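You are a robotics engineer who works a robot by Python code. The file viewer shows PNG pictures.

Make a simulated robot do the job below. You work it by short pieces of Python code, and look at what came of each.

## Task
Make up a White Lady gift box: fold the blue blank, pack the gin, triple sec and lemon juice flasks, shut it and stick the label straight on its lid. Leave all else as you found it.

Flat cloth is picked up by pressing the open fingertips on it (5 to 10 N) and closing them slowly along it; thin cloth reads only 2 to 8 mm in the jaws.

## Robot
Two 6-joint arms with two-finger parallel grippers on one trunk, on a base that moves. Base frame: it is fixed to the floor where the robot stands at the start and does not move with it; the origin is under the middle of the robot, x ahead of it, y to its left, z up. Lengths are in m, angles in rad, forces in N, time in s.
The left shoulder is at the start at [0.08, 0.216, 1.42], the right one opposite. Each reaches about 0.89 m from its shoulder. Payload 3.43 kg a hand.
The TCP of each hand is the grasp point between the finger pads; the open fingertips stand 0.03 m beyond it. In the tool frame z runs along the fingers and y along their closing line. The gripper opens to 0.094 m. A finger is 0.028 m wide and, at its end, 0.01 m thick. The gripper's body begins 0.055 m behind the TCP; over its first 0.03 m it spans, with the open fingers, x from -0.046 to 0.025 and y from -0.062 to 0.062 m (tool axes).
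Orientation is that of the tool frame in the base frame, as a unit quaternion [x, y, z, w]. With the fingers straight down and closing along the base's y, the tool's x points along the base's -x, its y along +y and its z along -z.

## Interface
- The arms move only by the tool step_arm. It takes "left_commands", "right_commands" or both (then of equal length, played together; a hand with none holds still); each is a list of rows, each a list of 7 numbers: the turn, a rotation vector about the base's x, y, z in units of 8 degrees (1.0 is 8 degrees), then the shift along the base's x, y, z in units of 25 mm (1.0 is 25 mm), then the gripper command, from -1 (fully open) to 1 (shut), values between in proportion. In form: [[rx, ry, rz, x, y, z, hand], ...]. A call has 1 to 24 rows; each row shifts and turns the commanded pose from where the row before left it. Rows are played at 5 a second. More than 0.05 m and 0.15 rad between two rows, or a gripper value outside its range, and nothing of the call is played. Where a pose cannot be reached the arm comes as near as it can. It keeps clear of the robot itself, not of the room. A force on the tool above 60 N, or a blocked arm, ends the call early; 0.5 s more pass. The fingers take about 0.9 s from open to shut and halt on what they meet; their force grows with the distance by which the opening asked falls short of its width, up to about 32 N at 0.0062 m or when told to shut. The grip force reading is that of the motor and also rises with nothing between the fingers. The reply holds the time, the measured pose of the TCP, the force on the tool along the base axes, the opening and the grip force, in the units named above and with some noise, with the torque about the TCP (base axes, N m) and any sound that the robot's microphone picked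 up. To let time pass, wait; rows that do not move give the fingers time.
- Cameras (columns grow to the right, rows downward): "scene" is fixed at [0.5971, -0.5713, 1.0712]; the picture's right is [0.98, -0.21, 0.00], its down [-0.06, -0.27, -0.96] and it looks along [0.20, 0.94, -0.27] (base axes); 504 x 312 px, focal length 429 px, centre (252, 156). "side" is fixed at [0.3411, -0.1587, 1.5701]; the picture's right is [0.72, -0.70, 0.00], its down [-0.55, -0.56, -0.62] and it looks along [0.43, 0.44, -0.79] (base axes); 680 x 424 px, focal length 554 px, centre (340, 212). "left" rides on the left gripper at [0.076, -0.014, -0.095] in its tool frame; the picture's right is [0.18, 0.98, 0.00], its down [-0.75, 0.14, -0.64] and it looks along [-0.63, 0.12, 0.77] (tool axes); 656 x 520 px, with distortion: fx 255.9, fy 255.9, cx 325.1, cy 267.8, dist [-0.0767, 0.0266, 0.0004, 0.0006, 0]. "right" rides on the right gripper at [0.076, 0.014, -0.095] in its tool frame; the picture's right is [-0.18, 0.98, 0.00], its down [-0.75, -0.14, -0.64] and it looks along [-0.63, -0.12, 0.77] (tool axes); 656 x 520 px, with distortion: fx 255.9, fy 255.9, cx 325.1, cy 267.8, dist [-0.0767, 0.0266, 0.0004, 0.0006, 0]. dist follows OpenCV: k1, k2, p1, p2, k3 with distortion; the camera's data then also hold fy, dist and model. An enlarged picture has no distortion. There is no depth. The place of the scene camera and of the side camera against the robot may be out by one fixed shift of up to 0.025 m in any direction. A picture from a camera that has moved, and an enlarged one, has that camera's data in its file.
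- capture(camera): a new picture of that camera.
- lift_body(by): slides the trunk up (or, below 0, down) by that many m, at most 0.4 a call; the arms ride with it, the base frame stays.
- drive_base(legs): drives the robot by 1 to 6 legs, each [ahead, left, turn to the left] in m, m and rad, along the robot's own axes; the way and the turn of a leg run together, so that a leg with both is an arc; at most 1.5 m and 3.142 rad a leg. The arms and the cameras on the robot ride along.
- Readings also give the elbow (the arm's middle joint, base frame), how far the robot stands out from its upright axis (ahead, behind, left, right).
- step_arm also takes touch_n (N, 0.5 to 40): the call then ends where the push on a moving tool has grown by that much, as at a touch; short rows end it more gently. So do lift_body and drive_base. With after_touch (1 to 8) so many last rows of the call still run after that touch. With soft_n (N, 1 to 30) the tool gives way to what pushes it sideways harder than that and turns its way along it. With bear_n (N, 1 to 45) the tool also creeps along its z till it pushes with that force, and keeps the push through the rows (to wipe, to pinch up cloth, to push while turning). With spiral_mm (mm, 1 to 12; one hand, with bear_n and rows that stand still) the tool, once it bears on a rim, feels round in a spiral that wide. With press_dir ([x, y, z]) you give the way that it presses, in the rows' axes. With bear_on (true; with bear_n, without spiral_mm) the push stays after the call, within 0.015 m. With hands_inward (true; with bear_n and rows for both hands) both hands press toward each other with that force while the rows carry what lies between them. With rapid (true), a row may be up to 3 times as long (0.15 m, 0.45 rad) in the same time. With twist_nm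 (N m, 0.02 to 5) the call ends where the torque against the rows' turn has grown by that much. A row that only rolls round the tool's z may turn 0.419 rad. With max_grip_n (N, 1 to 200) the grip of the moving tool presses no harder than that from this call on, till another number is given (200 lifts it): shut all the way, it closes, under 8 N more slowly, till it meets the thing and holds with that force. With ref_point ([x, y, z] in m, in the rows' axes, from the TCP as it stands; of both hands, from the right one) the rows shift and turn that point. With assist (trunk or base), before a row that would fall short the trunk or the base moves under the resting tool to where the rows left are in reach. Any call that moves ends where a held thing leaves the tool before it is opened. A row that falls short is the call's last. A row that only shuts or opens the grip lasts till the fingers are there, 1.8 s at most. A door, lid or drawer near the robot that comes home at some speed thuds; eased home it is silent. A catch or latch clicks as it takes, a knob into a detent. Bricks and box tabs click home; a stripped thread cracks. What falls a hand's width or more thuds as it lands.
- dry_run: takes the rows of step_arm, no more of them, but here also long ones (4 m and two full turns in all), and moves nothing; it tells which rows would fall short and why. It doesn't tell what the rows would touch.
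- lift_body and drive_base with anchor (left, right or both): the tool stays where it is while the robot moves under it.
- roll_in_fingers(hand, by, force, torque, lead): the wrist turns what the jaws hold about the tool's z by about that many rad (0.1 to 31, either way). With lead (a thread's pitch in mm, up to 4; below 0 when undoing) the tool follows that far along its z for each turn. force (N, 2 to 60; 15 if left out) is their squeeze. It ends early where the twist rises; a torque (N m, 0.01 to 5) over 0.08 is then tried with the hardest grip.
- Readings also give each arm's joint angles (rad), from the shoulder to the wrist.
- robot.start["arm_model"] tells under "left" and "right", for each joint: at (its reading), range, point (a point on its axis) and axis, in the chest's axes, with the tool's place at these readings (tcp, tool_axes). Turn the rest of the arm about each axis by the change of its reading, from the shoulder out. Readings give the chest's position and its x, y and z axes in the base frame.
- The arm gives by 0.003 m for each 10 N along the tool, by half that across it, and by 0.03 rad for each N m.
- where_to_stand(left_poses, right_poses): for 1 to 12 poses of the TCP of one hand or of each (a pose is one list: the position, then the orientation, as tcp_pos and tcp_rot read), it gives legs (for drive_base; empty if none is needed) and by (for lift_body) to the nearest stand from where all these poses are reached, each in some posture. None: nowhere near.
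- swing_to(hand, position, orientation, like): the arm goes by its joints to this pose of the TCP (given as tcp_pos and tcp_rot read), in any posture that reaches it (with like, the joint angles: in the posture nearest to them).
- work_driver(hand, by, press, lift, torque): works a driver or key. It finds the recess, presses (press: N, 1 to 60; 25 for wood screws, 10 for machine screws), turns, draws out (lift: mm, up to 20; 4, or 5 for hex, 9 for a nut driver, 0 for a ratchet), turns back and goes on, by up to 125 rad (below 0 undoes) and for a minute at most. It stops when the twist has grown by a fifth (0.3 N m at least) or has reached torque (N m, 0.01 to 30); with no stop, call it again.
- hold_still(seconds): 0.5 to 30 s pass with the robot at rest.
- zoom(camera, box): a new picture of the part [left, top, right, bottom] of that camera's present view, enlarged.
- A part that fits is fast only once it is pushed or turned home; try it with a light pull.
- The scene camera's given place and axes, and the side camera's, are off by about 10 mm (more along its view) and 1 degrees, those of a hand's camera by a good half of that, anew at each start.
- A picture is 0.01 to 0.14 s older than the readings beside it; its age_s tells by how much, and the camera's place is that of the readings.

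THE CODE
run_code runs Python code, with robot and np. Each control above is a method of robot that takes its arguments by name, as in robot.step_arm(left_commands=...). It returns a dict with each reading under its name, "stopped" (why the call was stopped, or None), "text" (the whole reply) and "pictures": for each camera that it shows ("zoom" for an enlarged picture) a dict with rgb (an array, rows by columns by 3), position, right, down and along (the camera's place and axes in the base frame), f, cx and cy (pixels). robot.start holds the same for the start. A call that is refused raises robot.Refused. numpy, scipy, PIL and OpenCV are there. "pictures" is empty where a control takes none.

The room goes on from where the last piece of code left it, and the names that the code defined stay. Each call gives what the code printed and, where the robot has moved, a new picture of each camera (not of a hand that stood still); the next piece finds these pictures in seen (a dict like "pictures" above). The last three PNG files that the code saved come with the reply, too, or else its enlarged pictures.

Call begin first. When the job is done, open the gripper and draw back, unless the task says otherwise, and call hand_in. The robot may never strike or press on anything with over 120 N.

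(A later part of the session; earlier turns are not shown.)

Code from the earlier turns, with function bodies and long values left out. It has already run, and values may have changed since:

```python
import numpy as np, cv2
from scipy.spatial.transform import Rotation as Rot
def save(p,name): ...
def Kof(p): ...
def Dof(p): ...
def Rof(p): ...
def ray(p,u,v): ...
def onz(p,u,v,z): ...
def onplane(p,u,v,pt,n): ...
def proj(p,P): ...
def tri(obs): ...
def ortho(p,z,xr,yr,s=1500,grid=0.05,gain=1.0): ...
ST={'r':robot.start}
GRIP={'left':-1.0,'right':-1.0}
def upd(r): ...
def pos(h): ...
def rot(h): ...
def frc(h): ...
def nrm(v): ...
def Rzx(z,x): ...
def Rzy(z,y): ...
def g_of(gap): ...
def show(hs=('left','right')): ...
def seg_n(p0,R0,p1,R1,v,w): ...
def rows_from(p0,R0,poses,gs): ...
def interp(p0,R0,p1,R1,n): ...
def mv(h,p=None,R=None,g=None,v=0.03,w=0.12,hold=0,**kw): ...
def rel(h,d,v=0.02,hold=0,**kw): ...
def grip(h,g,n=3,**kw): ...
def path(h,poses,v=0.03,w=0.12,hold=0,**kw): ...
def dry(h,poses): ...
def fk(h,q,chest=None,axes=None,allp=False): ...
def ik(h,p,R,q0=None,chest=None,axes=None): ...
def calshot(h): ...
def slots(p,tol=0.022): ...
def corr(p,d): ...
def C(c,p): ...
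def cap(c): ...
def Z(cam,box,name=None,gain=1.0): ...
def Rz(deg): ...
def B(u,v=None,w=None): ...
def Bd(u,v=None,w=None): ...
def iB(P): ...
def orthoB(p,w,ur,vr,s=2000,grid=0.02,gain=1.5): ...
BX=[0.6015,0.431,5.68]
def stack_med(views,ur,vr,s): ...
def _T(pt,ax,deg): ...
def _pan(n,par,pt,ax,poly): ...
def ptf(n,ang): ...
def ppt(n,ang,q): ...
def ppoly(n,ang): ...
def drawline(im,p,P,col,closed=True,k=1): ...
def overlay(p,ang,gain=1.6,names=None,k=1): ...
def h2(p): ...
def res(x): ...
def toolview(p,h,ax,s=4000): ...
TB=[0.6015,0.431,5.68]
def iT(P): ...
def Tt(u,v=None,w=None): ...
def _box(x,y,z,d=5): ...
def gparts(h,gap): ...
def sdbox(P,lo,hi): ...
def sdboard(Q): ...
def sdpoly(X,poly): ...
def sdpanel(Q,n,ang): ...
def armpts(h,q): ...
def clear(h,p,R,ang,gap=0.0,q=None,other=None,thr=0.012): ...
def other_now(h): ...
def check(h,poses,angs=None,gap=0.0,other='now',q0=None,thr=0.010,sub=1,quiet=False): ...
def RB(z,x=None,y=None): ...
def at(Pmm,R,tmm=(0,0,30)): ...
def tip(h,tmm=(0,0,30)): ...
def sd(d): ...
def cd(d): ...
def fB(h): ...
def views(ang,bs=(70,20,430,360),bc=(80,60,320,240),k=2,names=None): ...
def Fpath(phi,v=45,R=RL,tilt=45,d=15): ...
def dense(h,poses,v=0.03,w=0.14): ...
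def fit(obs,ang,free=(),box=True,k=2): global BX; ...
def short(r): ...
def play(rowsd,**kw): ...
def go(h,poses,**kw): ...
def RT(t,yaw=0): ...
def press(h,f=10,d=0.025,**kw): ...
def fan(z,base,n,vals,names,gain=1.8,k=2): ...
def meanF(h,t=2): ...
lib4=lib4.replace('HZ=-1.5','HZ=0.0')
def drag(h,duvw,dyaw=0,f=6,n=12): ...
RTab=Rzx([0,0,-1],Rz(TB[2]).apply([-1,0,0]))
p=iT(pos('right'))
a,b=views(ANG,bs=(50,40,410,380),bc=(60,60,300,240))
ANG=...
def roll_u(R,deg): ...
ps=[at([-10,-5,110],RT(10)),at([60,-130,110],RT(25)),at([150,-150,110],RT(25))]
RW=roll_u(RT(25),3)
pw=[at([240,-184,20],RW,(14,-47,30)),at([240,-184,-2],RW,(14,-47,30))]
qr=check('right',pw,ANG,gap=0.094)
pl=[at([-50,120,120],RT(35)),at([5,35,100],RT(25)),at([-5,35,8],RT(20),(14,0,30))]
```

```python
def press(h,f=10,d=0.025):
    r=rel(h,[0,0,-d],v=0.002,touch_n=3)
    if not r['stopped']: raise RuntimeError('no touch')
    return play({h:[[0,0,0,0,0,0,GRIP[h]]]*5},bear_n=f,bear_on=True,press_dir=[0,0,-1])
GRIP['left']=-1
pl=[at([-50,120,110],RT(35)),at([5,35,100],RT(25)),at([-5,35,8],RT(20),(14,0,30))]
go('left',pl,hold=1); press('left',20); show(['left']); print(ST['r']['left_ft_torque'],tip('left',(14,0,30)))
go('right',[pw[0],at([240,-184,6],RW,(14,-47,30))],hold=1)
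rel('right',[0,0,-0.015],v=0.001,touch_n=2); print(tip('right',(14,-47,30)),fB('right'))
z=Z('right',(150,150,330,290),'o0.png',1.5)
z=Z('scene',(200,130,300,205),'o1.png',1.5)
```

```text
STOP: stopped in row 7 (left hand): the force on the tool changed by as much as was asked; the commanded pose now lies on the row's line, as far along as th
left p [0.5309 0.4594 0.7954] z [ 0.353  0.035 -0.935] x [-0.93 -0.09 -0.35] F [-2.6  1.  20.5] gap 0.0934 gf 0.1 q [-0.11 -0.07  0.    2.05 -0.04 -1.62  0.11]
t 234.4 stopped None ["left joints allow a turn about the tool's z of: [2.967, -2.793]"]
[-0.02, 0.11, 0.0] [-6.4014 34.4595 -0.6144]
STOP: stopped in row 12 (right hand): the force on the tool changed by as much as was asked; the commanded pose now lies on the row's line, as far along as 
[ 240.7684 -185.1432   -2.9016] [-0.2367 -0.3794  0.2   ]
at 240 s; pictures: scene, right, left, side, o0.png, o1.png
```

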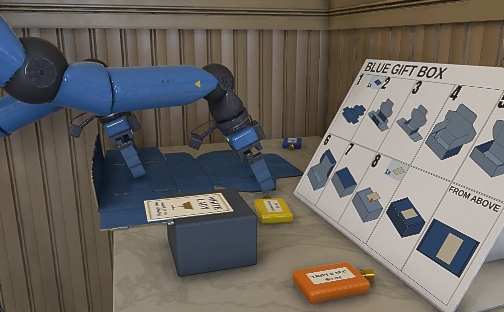

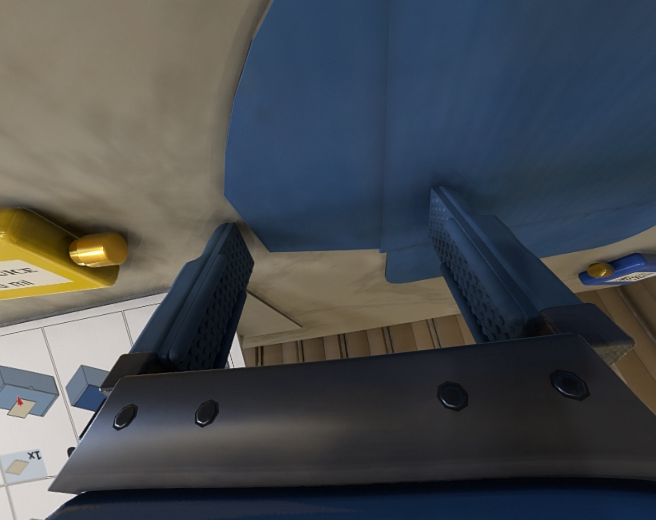

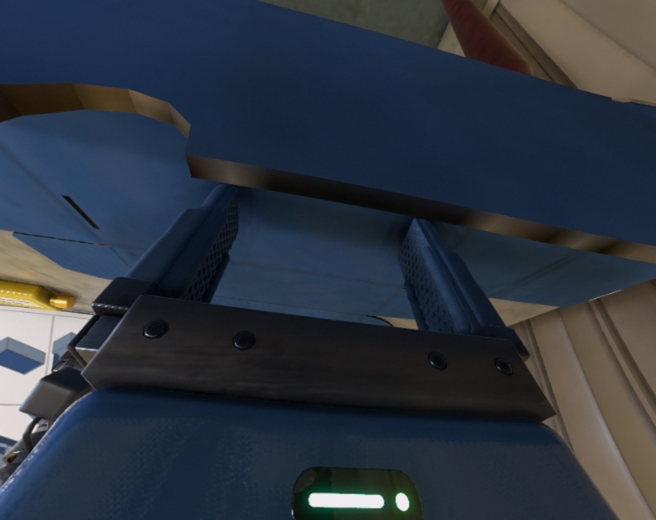

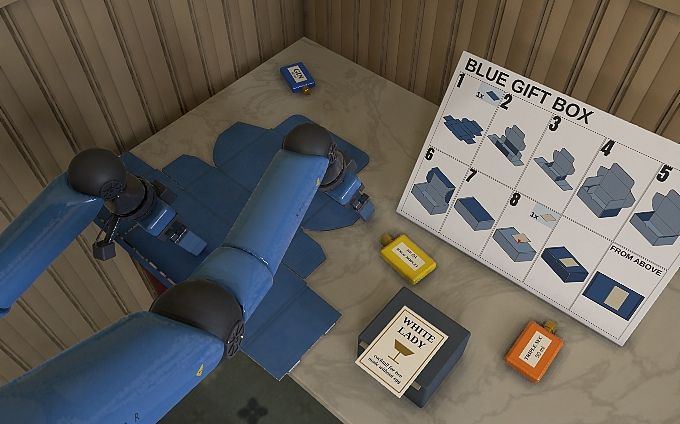

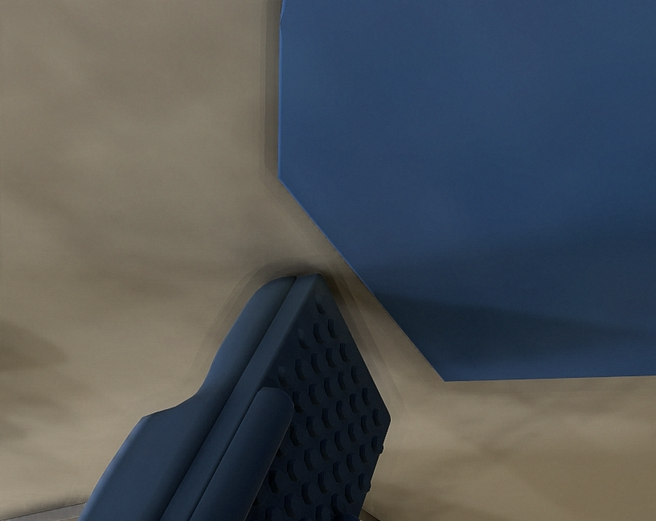

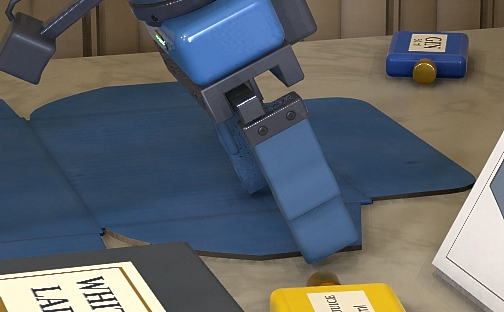

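```python
r=rel('right',Bd(0,0.012,0),v=0.001,touch_n=3); print(tip('right',(14,-47,30)),fB('right'))
r=rel('right',Bd(0,0.0015,0),v=0.001,hold=3); print(tip('right',(14,-47,30)),fB('right'))
r=rel('right',Bd(0,0.001,0.006),v=0.001,hold=3); print(tip('right',(14,-47,30)),fB('right'))
z=Z('scene',(200,130,300,205),'o0.png',1.5)
r=rel('right',Bd(0,0.002,0.012),v=0.002,hold=3); print(tip('right',(14,-47,30)),fB('right'))
z=Z('scene',(200,130,300,205),'o1.png',1.5)
```

```text
STOP: stopped in row 9 (right hand): the force on the tool changed by as much as was asked; the commanded pose now lies on the row's line, as far along as t
[ 239.8676 -179.2687   -2.7216] [-0.6575 -1.6455 -0.4   ]
[ 240.1229 -178.933    -2.8937] [-0.6368 -3.5559  0.3   ]
[ 241.3022 -177.8041    3.598 ] [ 1.3731 -3.5447 -0.9   ]
[ 241.614  -176.6282   16.398 ] [ 0.7006 -4.2848  0.2   ]
at 247 s; pictures: scene, right, side, o0.png, o1.png
```

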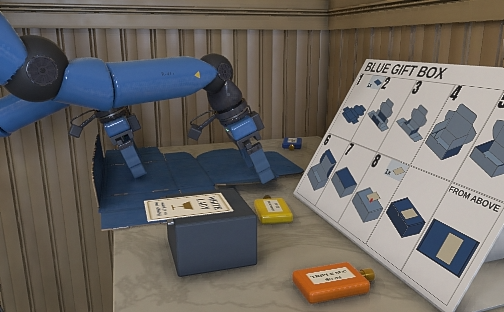

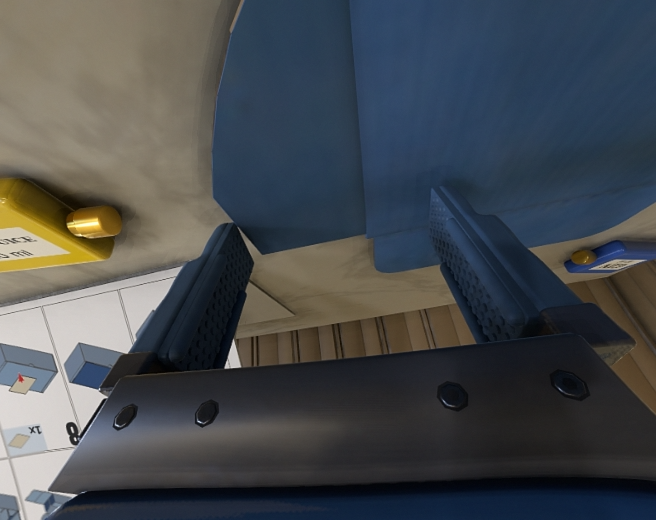

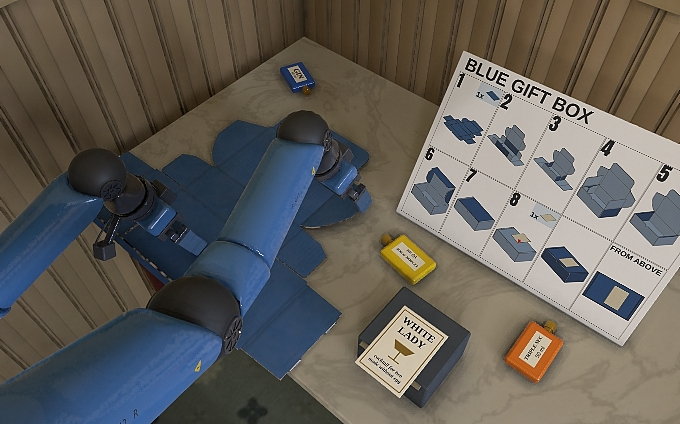

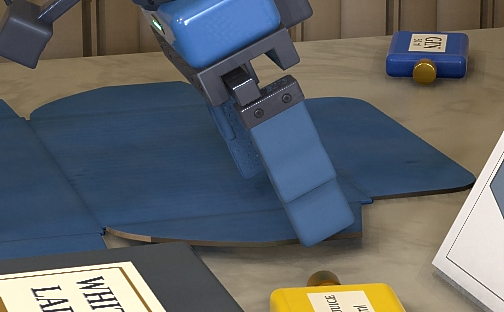

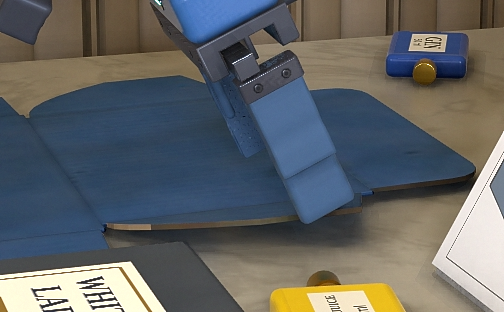

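```python
tA=(14,-47,28)
c0=tip('right',tA); print(c0)
ps=[at(c0+np.array([0,1.5*k/5,6*k/5]),roll_u(RT(25),3+11.4*k),tA) for k in range(1,6)]
check('right',ps,None,gap=0.094); dry('right',ps)
for i,p_ in enumerate(ps):
    go('right',[p_],v=0.004,w=0.04,hold=1); print(tip('right',tA).round(1),fB('right').round(1))
z=Z('scene',(200,110,320,205),'o1.png',1.5)
```

```text
[ 240.7724 -176.7087   18.2106]
0 B [ 242. -139.   61.] err 0.000 [-0.32  0.69  1.    0.09 -1.2   0.35] {}
1 B [ 242. -147.   69.] err 0.000 [-0.25  0.65  1.06  0.32 -1.18  0.29] {}
2 B [ 242. -157.   75.] err 0.000 [-0.17  0.62  1.08  0.55 -1.15  0.22] {}
3 B [ 242. -168.   79.] err 0.000 [-0.11  0.6   1.04  0.79 -1.11  0.13] {}
4 B [ 242. -179.   81.] err 0.000 [-0.05  0.6   0.94  1.05 -1.1  -0.  ] {}
every row is in reach
[ 240.5 -175.5   18.8] [ 0.  -5.  -0.4]
[ 239.4 -174.3   19.7] [-0.1  0.  -0.4]
[ 243.1 -175.4   22.4] [ 0.3 -0.7 -0.8]
[ 239.8 -175.    22.5] [0.5 0.3 0.3]
[ 240.8 -174.4   24.7] [-0.   1.   0.8]
at 255 s; pictures: scene, right, side, o1.png
```

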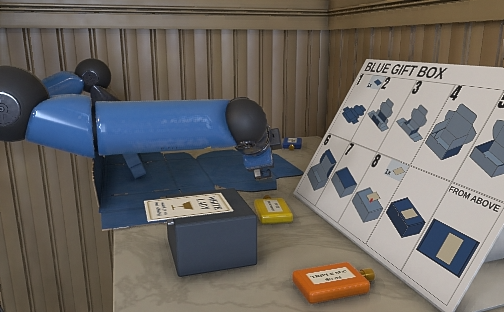

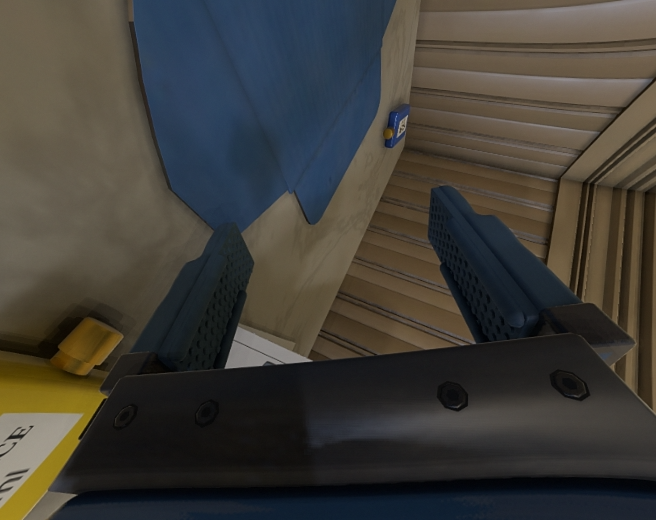

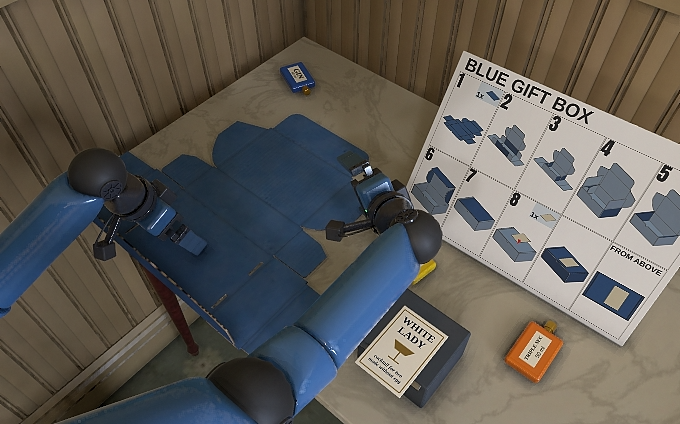

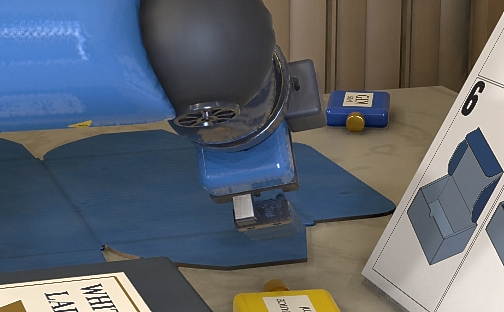

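```python
ps=[at([230,-170,70],roll_u(RT(25),40),tA),at([170,-120,70],RT(15),(0,0,30))]
check('right',ps,ANG,gap=0.094); go('right',ps,hold=1)
GRIP['right']=1
rel('left',[0,0,0.03]); GRIP['left']=1
ps=[at([0,35,105],RT(25)),at([-60,45,110],RT(35))]
check('left',ps,ANG); go('left',ps,hold=2)
def baseup(phi,**k):
    A=dict(F=85,K=phi); A['T0']=_T((77,0,0),(0,1,0),phi); A.update(k); return A
print(iB(B(ppt('base',baseup(45),[-0.077,0,0]))),iB(B(ppt('lid',baseup(45),[0.3,0,0]))))
RK=RT(0,70)
hk=at([128,-50,0],RK)
qr=check('right',[at([128,-50,40],RK),hk],baseup(45),thr=0.04)
RL=RT(45)
def Bpath(phi,v=40,tilt=45,d=14):
    e=np.array([-cd(phi),0,sd(phi)]); n=np.array([-sd(phi),0,-cd(phi)]); H=np.array([77,v,0.])
    R=RT(tilt)
    c=H+155*e+3*n+d*np.array([sd(tilt),0,-cd(tilt)]) if phi<90-tilt else H+(155-d)*e+3*n
    return at(c,R,(-14,0,30))
pl=[at([-115,40,100],RT(40)),at([-105,40,-15],RL,(-14,0,30)),at([-68,40,-22],RL,(-14,0,30))]+[Bpath(f) for f in (0,10,20,30,40,45)]
check('left',pl,[ANG]*3+[baseup(f) for f in (0,10,20,30,40,45)],other=('right',*hk,0,qr)); dry('left',pl);
```

```text
0 B [ 231. -154.  124.] err 0.000 [-0.17  0.59  1.26  0.56 -1.27  0.31] {}
1 B [ 162. -120.   99.] err 0.000 [-0.45  0.65  1.26 -0.11 -1.67  0.41] {}
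0 B [-13.  35. 132.] err 0.000 [-0.11 -0.01  2.32 -0.06 -1.87  0.1 ] {}
1 B [-77.  45. 135.] err 0.000 [-0.13 -0.32  2.54 -0.08 -1.62  0.11] {}
[-0.0319  0.      0.1089] [ 0.3 -0.   0. ]
0 B [128. -50.  70.] err 0.000 [-0.55  0.81  0.89 -0.   -1.7  -0.69] {}
1 B [128. -50.  30.] err 0.000 [-0.55  0.82  0.74 -0.   -1.56 -0.69] {'fing:table': 3, 'fing:apron': 28, 'fing:base': 37, 'fing:K': 0, 'fing:lid': 12, 'arm:F': 26, 'arm:eFR': 28}
   way 0 err 0.017 [-0.27 -0.6   0.    2.57 -0.21 -1.28  0.28]
0 B [-134.   40.  123.] err 0.017 [-0.27 -0.6   2.57 -0.21 -1.28  0.28] {}
1 B [-136.   40.   -4.] err 0.000 [-0.28 -0.69  2.22 -0.29 -0.79  0.42] {}
2 B [-99.  40. -11.] err 0.000 [-0.21 -0.58  2.15 -0.22 -0.81  0.31] {'fing:base': 7, 'fing:F': 7}
3 B [-99.  40.  -2.] err 0.000 [-0.21 -0.59  2.18 -0.21 -0.83  0.3 ] {'fing:base': 1, 'fing:F': 1}
4 B [-97.  40.  25.] err 0.000 [-0.2  -0.58  2.27 -0.19 -0.92  0.28] {'fing:base': 1, 'fing:F': 1}
5 B [-91.  40.  52.] err 0.000 [-0.2  -0.56  2.34 -0.18 -1.01  0.24] {'fing:base': 1, 'fing:F': 2}
6 B [-80.  40.  76.] err 0.000 [-0.18 -0.52  2.39 -0.16 -1.1   0.21] {'fing:base': 1, 'fing:F': 2}
7 B [-65.  40.  99.] err 0.000 [-0.17 -0.45  2.43 -0.14 -1.2   0.18] {'fing:base': 0, 'fing:F': 3}
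8 B [-56.  40. 109.] err 0.000 [-0.16 -0.41  2.44 -0.13 -1.25  0.16] {'fing:base': 0, 'fing:F': 3}
left hand would fall short: row 1 (row 1: joint 3 at its end (1 is at the shoulder); short by 0.048 m and 0.087 rad; another posture of the arm reaches the last pose; with assist the robot looks for a place from which the rows are in reach)
at 260 s; pictures: scene, right, left, side
```

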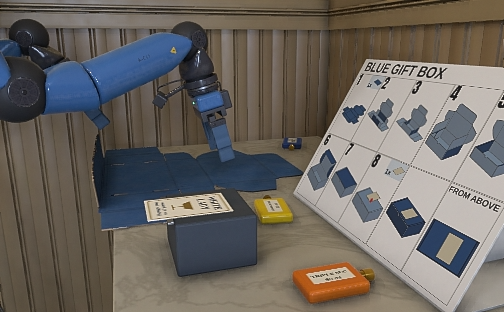

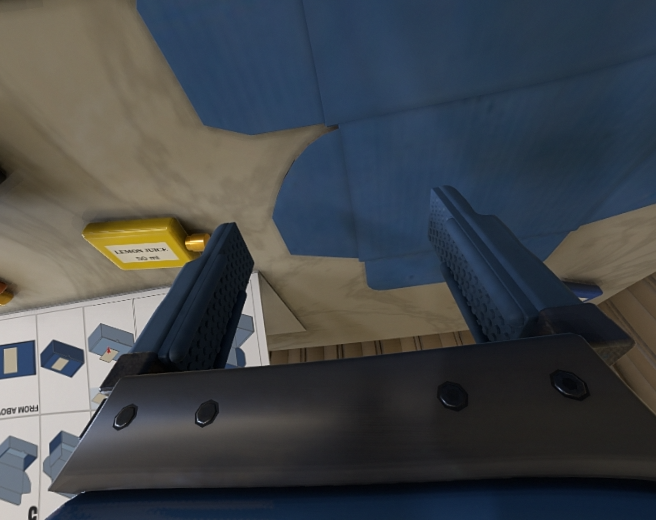

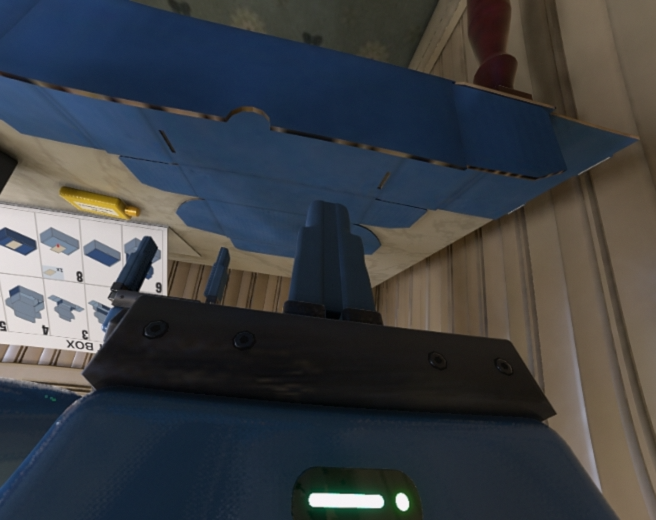

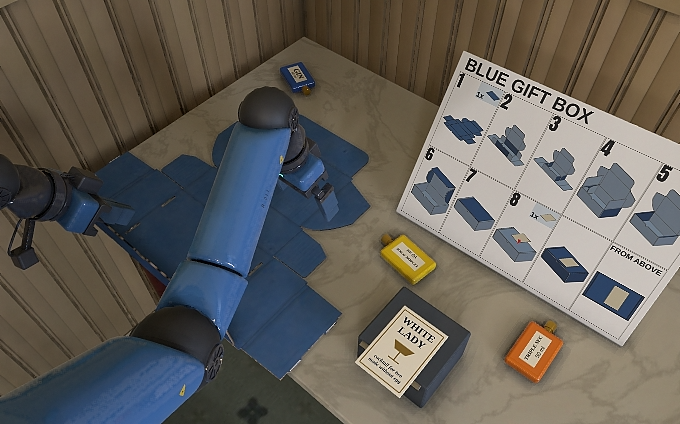

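```python
upd(robot.lift_body(by=0.04)); print(ST['r']['chest position'])
GRIP['right']=g_of(0.03)
hk=at([122,-40,0],RK)
pr=[at([125,-45,50],RK),at([122,-40,6],RK)]
qr=check('right',pr,baseup(45),thr=0.03,gap=0.03)
go('right',pr,hold=2); press('right',22); show(['right'])
pl=[at([-70,26,110],RT(35)),at([-108,26,92],RT(38)),at([-105,26,-15],RL,(-14,0,30)),at([-68,26,-22],RL,(-14,0,30))]+[Bpath(f,26) for f in (0,10,20,30,40,45)]
check('left',pl,[ANG]*4+[baseup(f) for f in (0,10,20,30,40,45)]); r=dry('left',pl)
if 'every row' in r['text']:
    go('left',pl[:4],v=0.015,hold=2); print(tip('left',(-14,0,30)),fB('left'))
```

```text
[0.0813, 0.2395, 1.2967]
0 B [125. -45.  80.] err 0.000 [-0.56  0.82  0.78 -0.   -1.6  -0.68] {}
1 B [122. -40.  36.] err 0.000 [-0.57  0.87  0.54 -0.   -1.41 -0.67] {'fing:table': 9, 'fing:base': 18, 'fing:K': 6, 'fing:lid': 7}
STOP: stopped in row 7 (right hand): the force on the tool changed by as much as was asked; the commanded pose now lies on the row's line, as far along as t
right p [0.6636 0.3954 0.7924] z [ 0.  0. -1.] x [-0.26 -0.97 -0.  ] F [-4.6 -5.6 23.2] gap 0.0299 gf 0.1 q [-0.56  0.91  0.    0.44  0.   -1.35 -0.67]
t 267.6 stopped None ["right joints allow a turn about the tool's z of: [3.665, -2.269]"]
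0 B [-87.  26. 135.] err 0.000 [-0.23 -0.39  2.45 -0.14 -1.47  0.21] {}
1 B [-126.   26.  116.] err 0.000 [-0.31 -0.57  2.47 -0.2  -1.27  0.32] {}
2 B [-136.   26.   -4.] err 0.000 [-0.38 -0.65  2.07 -0.42 -0.73  0.61] {}
3 B [-99.  26. -11.] err 0.000 [-0.29 -0.55  2.01 -0.32 -0.73  0.46] {'fing:base': 7, 'fing:F': 7}
4 B [-99.  26.  -2.] err 0.000 [-0.29 -0.55  2.04 -0.31 -0.75  0.45] {'fing:base': 1, 'fing:F': 1}
5 B [-97.  26.  25.] err 0.000 [-0.29 -0.56  2.13 -0.29 -0.83  0.41] {'fing:base': 1, 'fing:F': 1}
6 B [-91.  26.  52.] err 0.000 [-0.27 -0.55  2.2  -0.26 -0.91  0.37] {'fing:base': 1, 'fing:F': 2}
7 B [-80.  26.  76.] err 0.000 [-0.26 -0.51  2.26 -0.23 -1.    0.32] {'fing:base': 1, 'fing:F': 2}
8 B [-65.  26.  99.] err 0.000 [-0.23 -0.46  2.3  -0.2  -1.08  0.27] {'fing:base': 0, 'fing:F': 3}
9 B [-56.  26. 109.] err 0.000 [-0.22 -0.43  2.31 -0.18 -1.13  0.25] {'fing:base': 0, 'fing:F': 3}
every row is in reach
[-65.3873  27.4872 -22.5331] [-0.2893  0.1277  0.8   ]
at 272 s; pictures: scene, right, left, side
```

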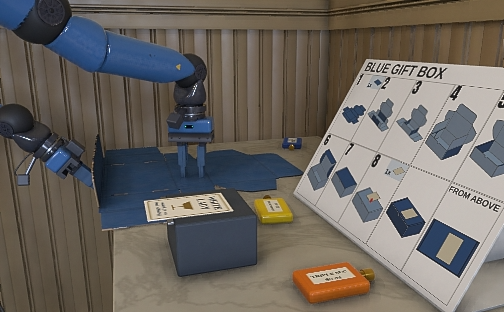

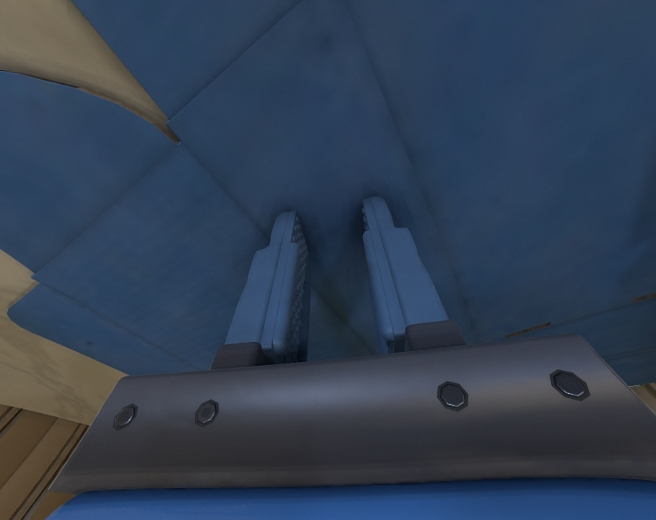

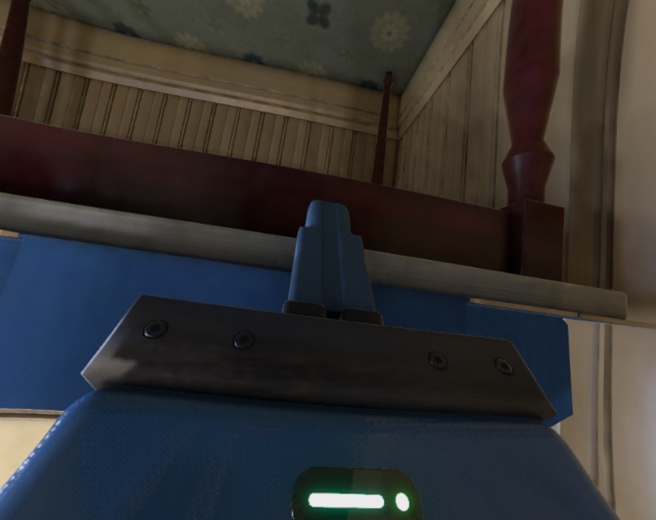

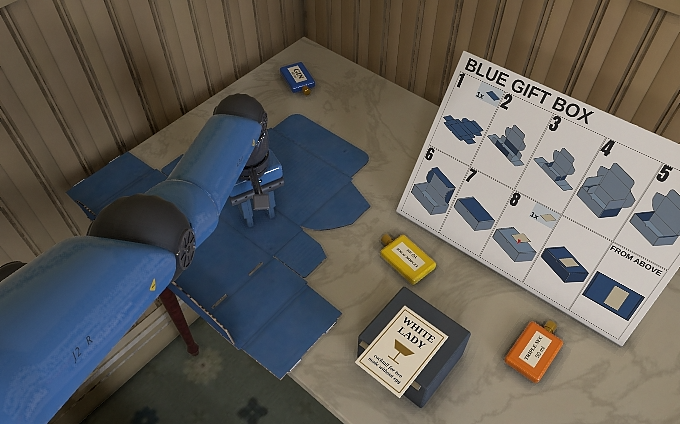

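```python
check('left',[Bpath(50,26)],baseup(50)); print(clear('right',pos('right'),rot('right'),baseup(52),0.03,ST['r']['right_joint angles'],thr=0.04))
for f in (0,5,10,20,30,40,50):
    go('left',[Bpath(f,26)],v=0.007,hold=2); print(f,tip('left',(-14,0,30)).round(1),fB('left').round(1),fB('right').round(1))
upd(robot.hold_still(seconds=8))
a,b=views(baseup(50),bs=(30,40,410,380),bc=(60,40,300,240))
```

```text
0 B [-47.  26. 117.] err 0.000 [-0.21 -0.39  2.32 -0.17 -1.16  0.23] {'fing:base': 0, 'fing:F': 4}
{'fing:table': 2, 'fing:apron': 27, 'fing:base': 17, 'fing:K': -1, 'fing:lid': 4, 'cam:F': 23, 'cam:eFR': 23, 'arm:F': 33}
0 [-69.5  26.  -12.3] [-0.6 -0.   0. ] [-5.6 -5.3 22.6]
5 [-67.2  25.3  -1. ] [-3.5  1.4 -0.5] [-4.4 -4.4 22.8]
10 [-65.8  25.6  15.3] [-1.6  0.1 -0.5] [-5.3 -3.9 21.9]
20 [-60.8  27.3  39.5] [-1.6 -0.  -1.3] [-3.2 -5.3 21.7]
30 [-49.8  25.7  65.7] [-0.9  0.9 -1.9] [-4.8 -5.1 22.8]
40 [-32.5  26.   86.9] [-0.   1.7 -1.9] [-3.7 -4.7 22.1]
50 [-15.7  26.3 105.4] [-1.9 -0.  -1.3] [-3.1 -3.3 23.4]
at 289 s; pictures: scene, left, side, o0.png, o1.png
```

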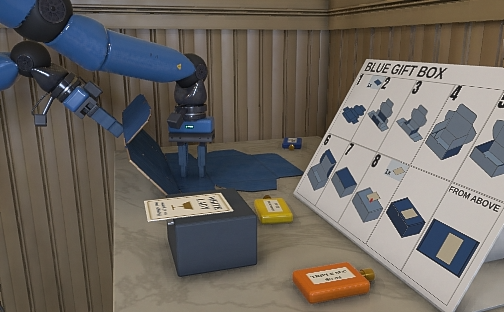

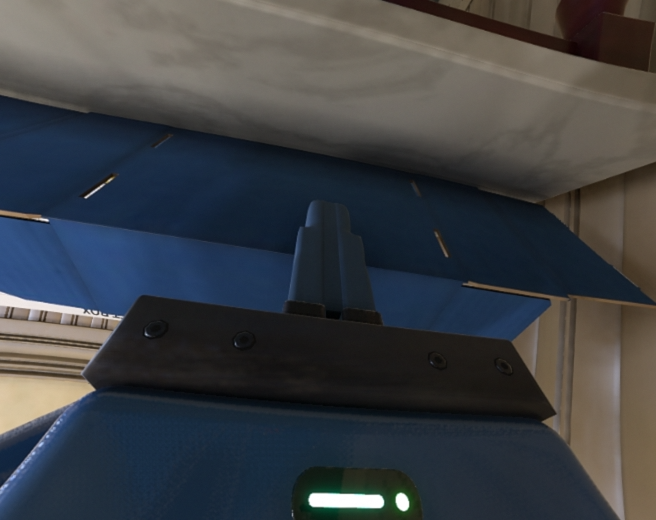

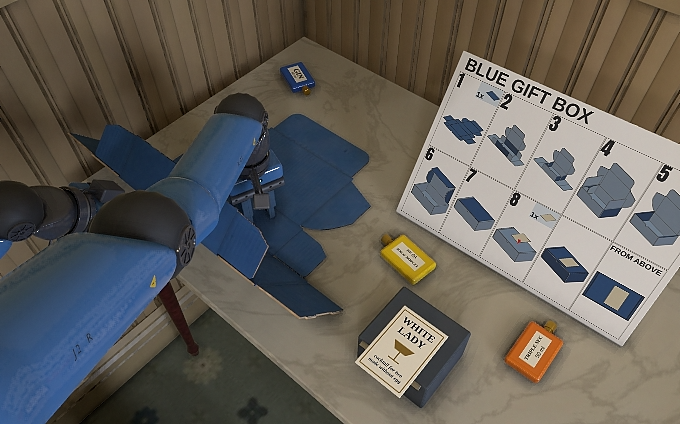

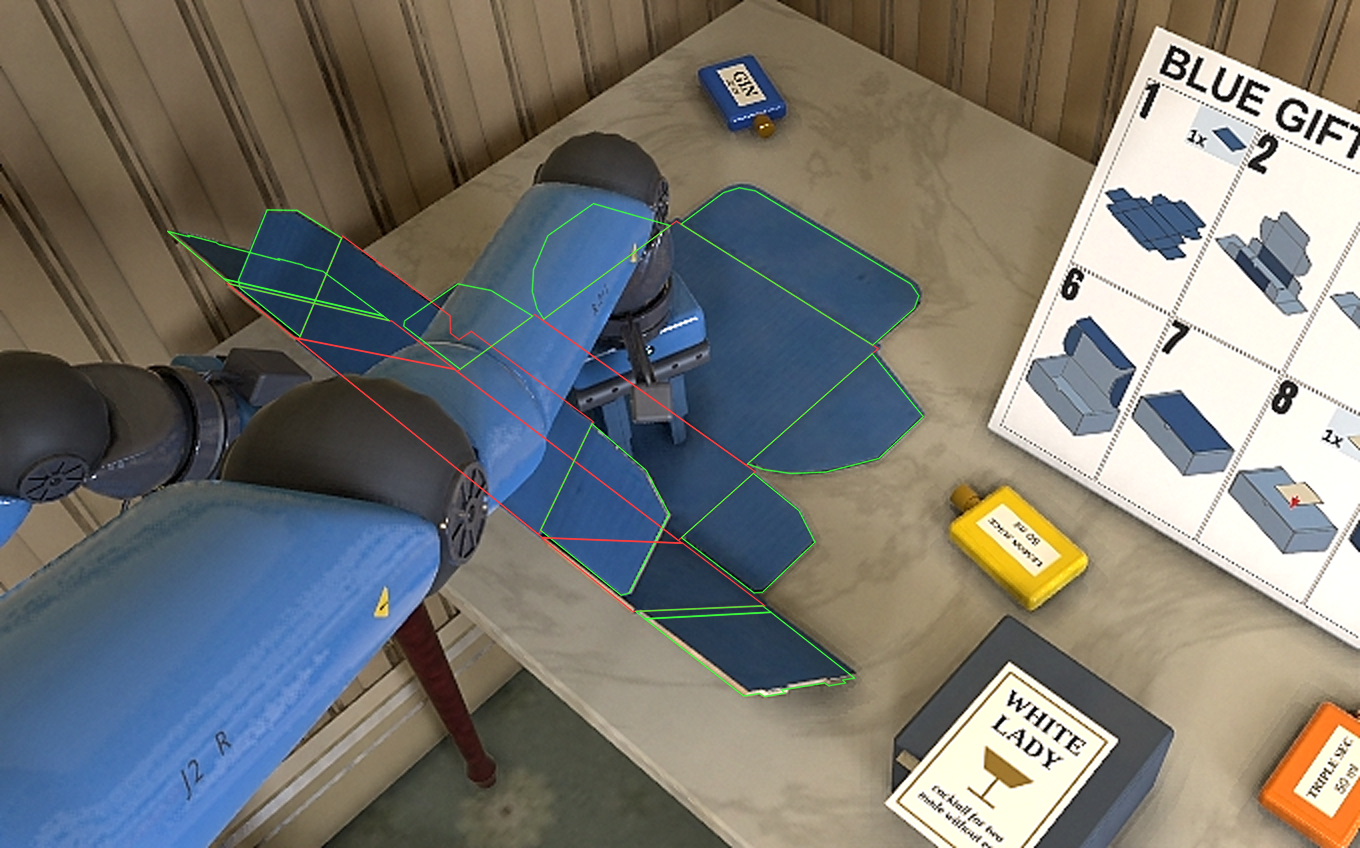

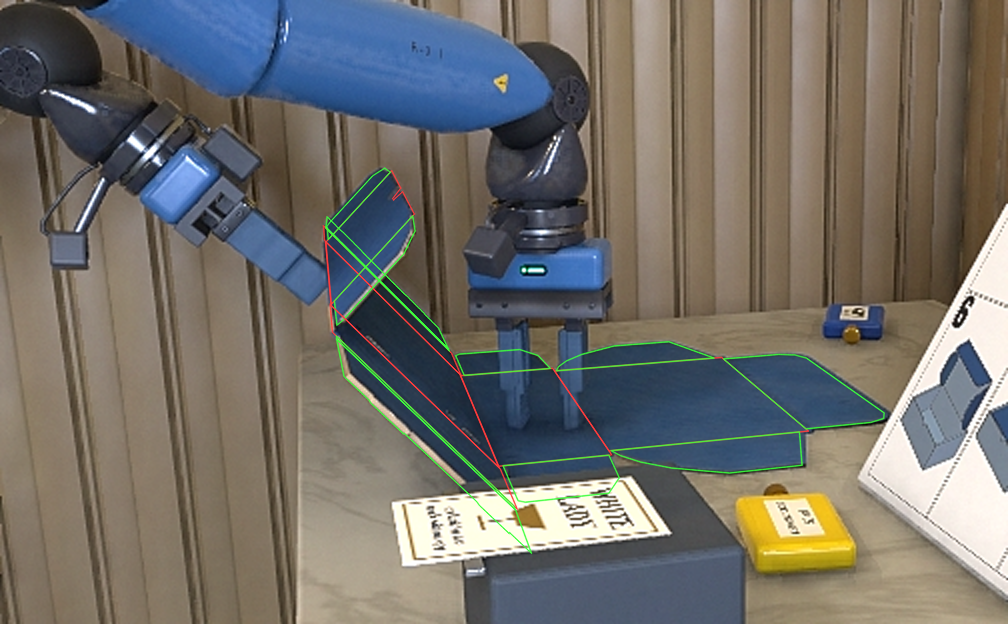

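```python
go('left',[Bpath(f,26) for f in (40,30,20,12)],v=0.007,hold=2)
z=Z('scene',(60,40,300,240)); save(fan(z,{},'x',[],[]),'o2.png')
go('right',[at([125,-45,70],RK)],v=0.006,hold=2)
ps=[at([130,-150,130],RT(20,60)),at([120,-260,130],RT(30,50))]
check('right',ps,baseup(25)); go('right',ps,hold=1)
go('left',[Bpath(f,26) for f in (5,0)]+[at([-70,26,-22],RL,(-14,0,30)),at([-110,26,-15],RL,(-14,0,30))],v=0.007,hold=2)
a,b=views(baseup(25),bs=(30,40,410,380),bc=(60,40,300,240))
```

```text
0 B [ 125. -159.  158.] err 0.000 [-0.29  0.5   1.56  0.25 -1.8  -0.68] {}
1 B [ 110. -271.  156.] err 0.000 [-0.03  0.32  1.79  0.39 -1.74 -0.71] {}
at 302 s; pictures: scene, right, left, side, o2.png, o0.png, o1.png
```

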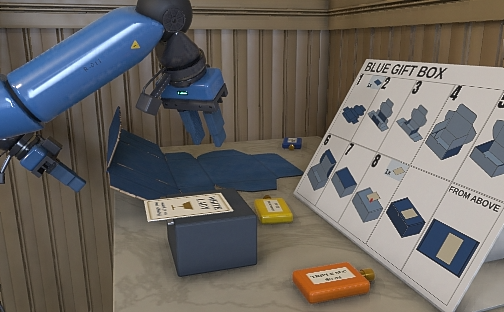

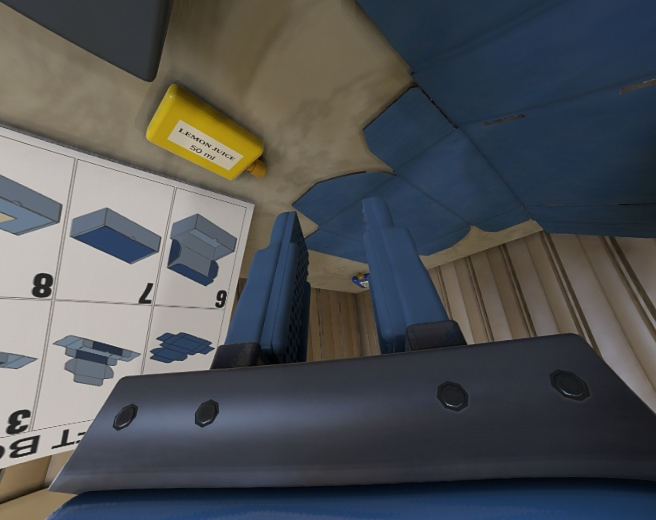

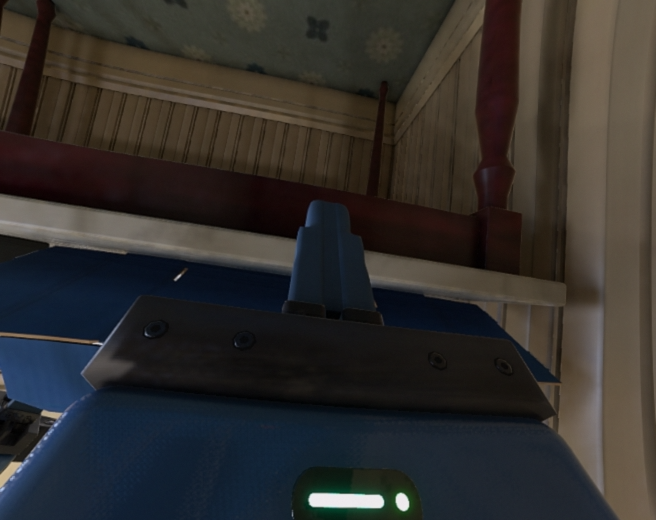

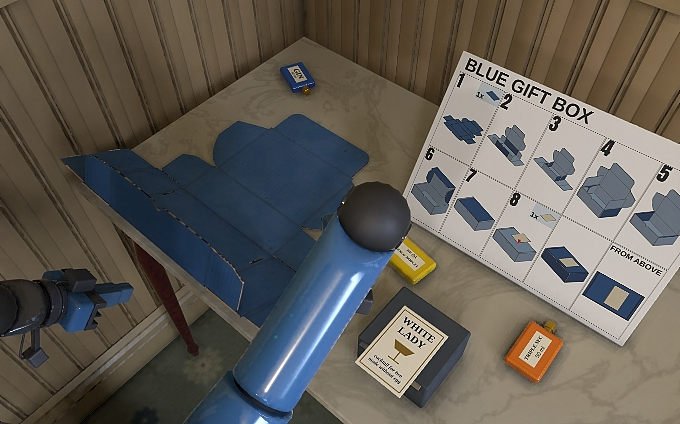

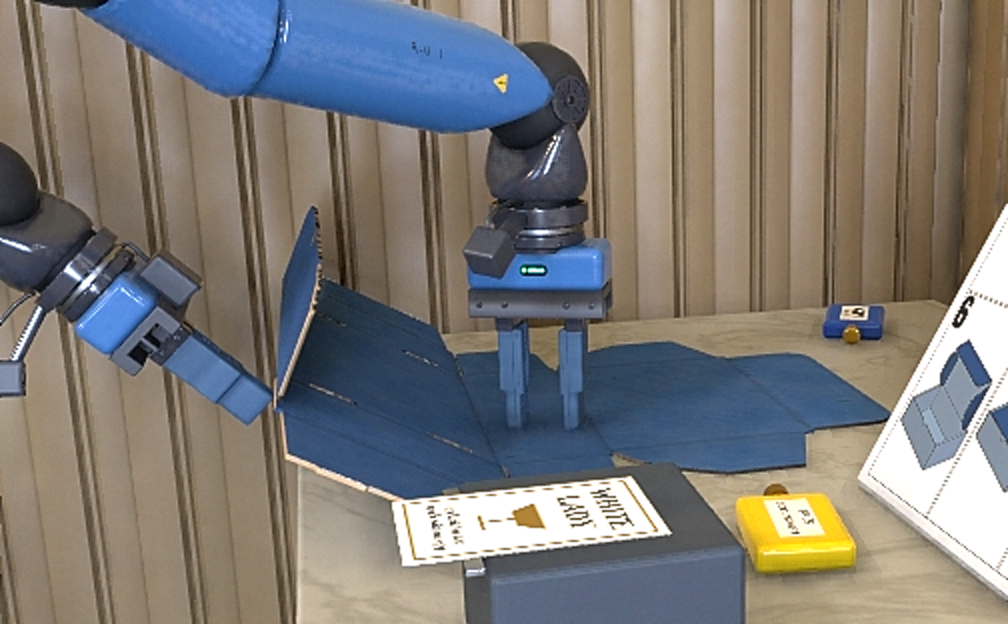

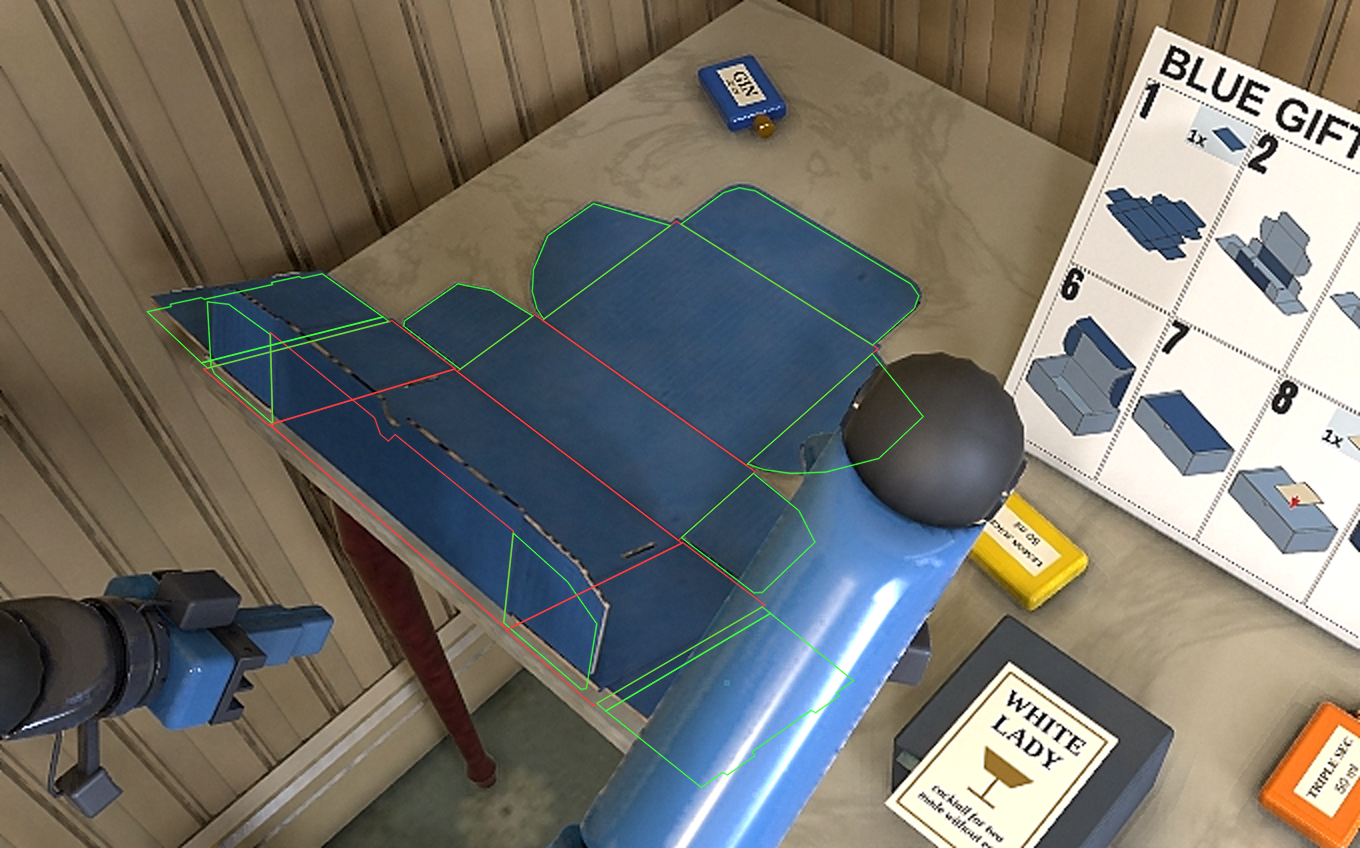

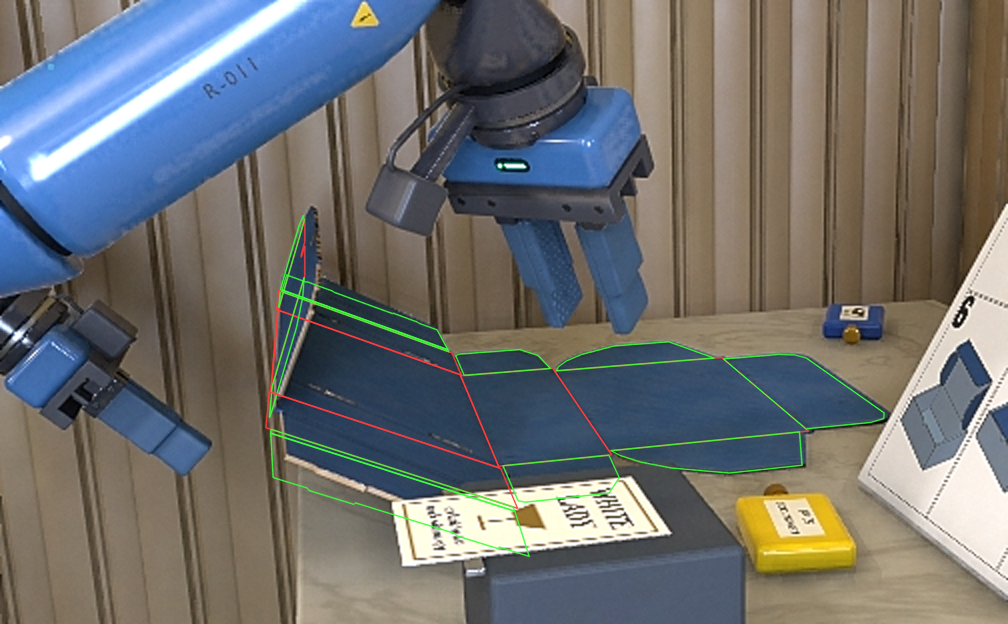

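```python
RP=RT(10,80); GRIP['right']=1
def Spath(phi,off=0):
    P=ppt('base',baseup(phi),[0.012,-0.20,off/1000])*1000
    return at(P,RP)
ps=[at([45,-215,100],RP),Spath(30,18),Spath(20,6),Spath(10,4),Spath(0,4)]
check('right',ps,[baseup(f) for f in (30,30,20,10,0)],thr=0.02)
go('right',ps[:2],hold=1); go('right',ps[2:],v=0.005,hold=2); print(fB('right'))
ANG=dict(F=85,K=28,lid=-4)
a,b=views(ANG,bs=(30,20,410,380),bc=(60,40,300,240))
```

```text
way 0 err 0.004 [-0.25  0.32  0.    1.77  0.18 -2.01 -1.08]
0 B [  44. -220.  130.] err 0.004 [-0.25  0.32  1.77  0.18 -2.01 -1.08] {}
1 B [  29. -205.   78.] err 0.000 [-0.29  0.25  1.71  0.16 -1.88 -1.06] {'fing:SR': 13, 'fing:TR': 11, 'fing:IR': 10, 'body:eFR': 12}
2 B [  17. -205.   57.] err 0.000 [-0.3   0.21  1.71  0.16 -1.84 -1.06] {'fing:SR': 3, 'fing:TR': 1, 'fing:IR': 0}
3 B [  13. -205.   45.] err 0.000 [-0.3   0.19  1.69  0.16 -1.8  -1.07] {'fing:table': 16, 'fing:SR': 2, 'fing:TR': 1, 'fing:IR': -1}
4 B [  11. -205.   34.] err 0.000 [-0.3   0.18  1.67  0.16 -1.77 -1.07] {'fing:table': 5, 'fing:SR': 4, 'fing:TR': 3, 'fing:IR': 2}
[-1.0332 -0.3043  0.2   ]
at 306 s; pictures: scene, right, side, o0.png, o1.png
```

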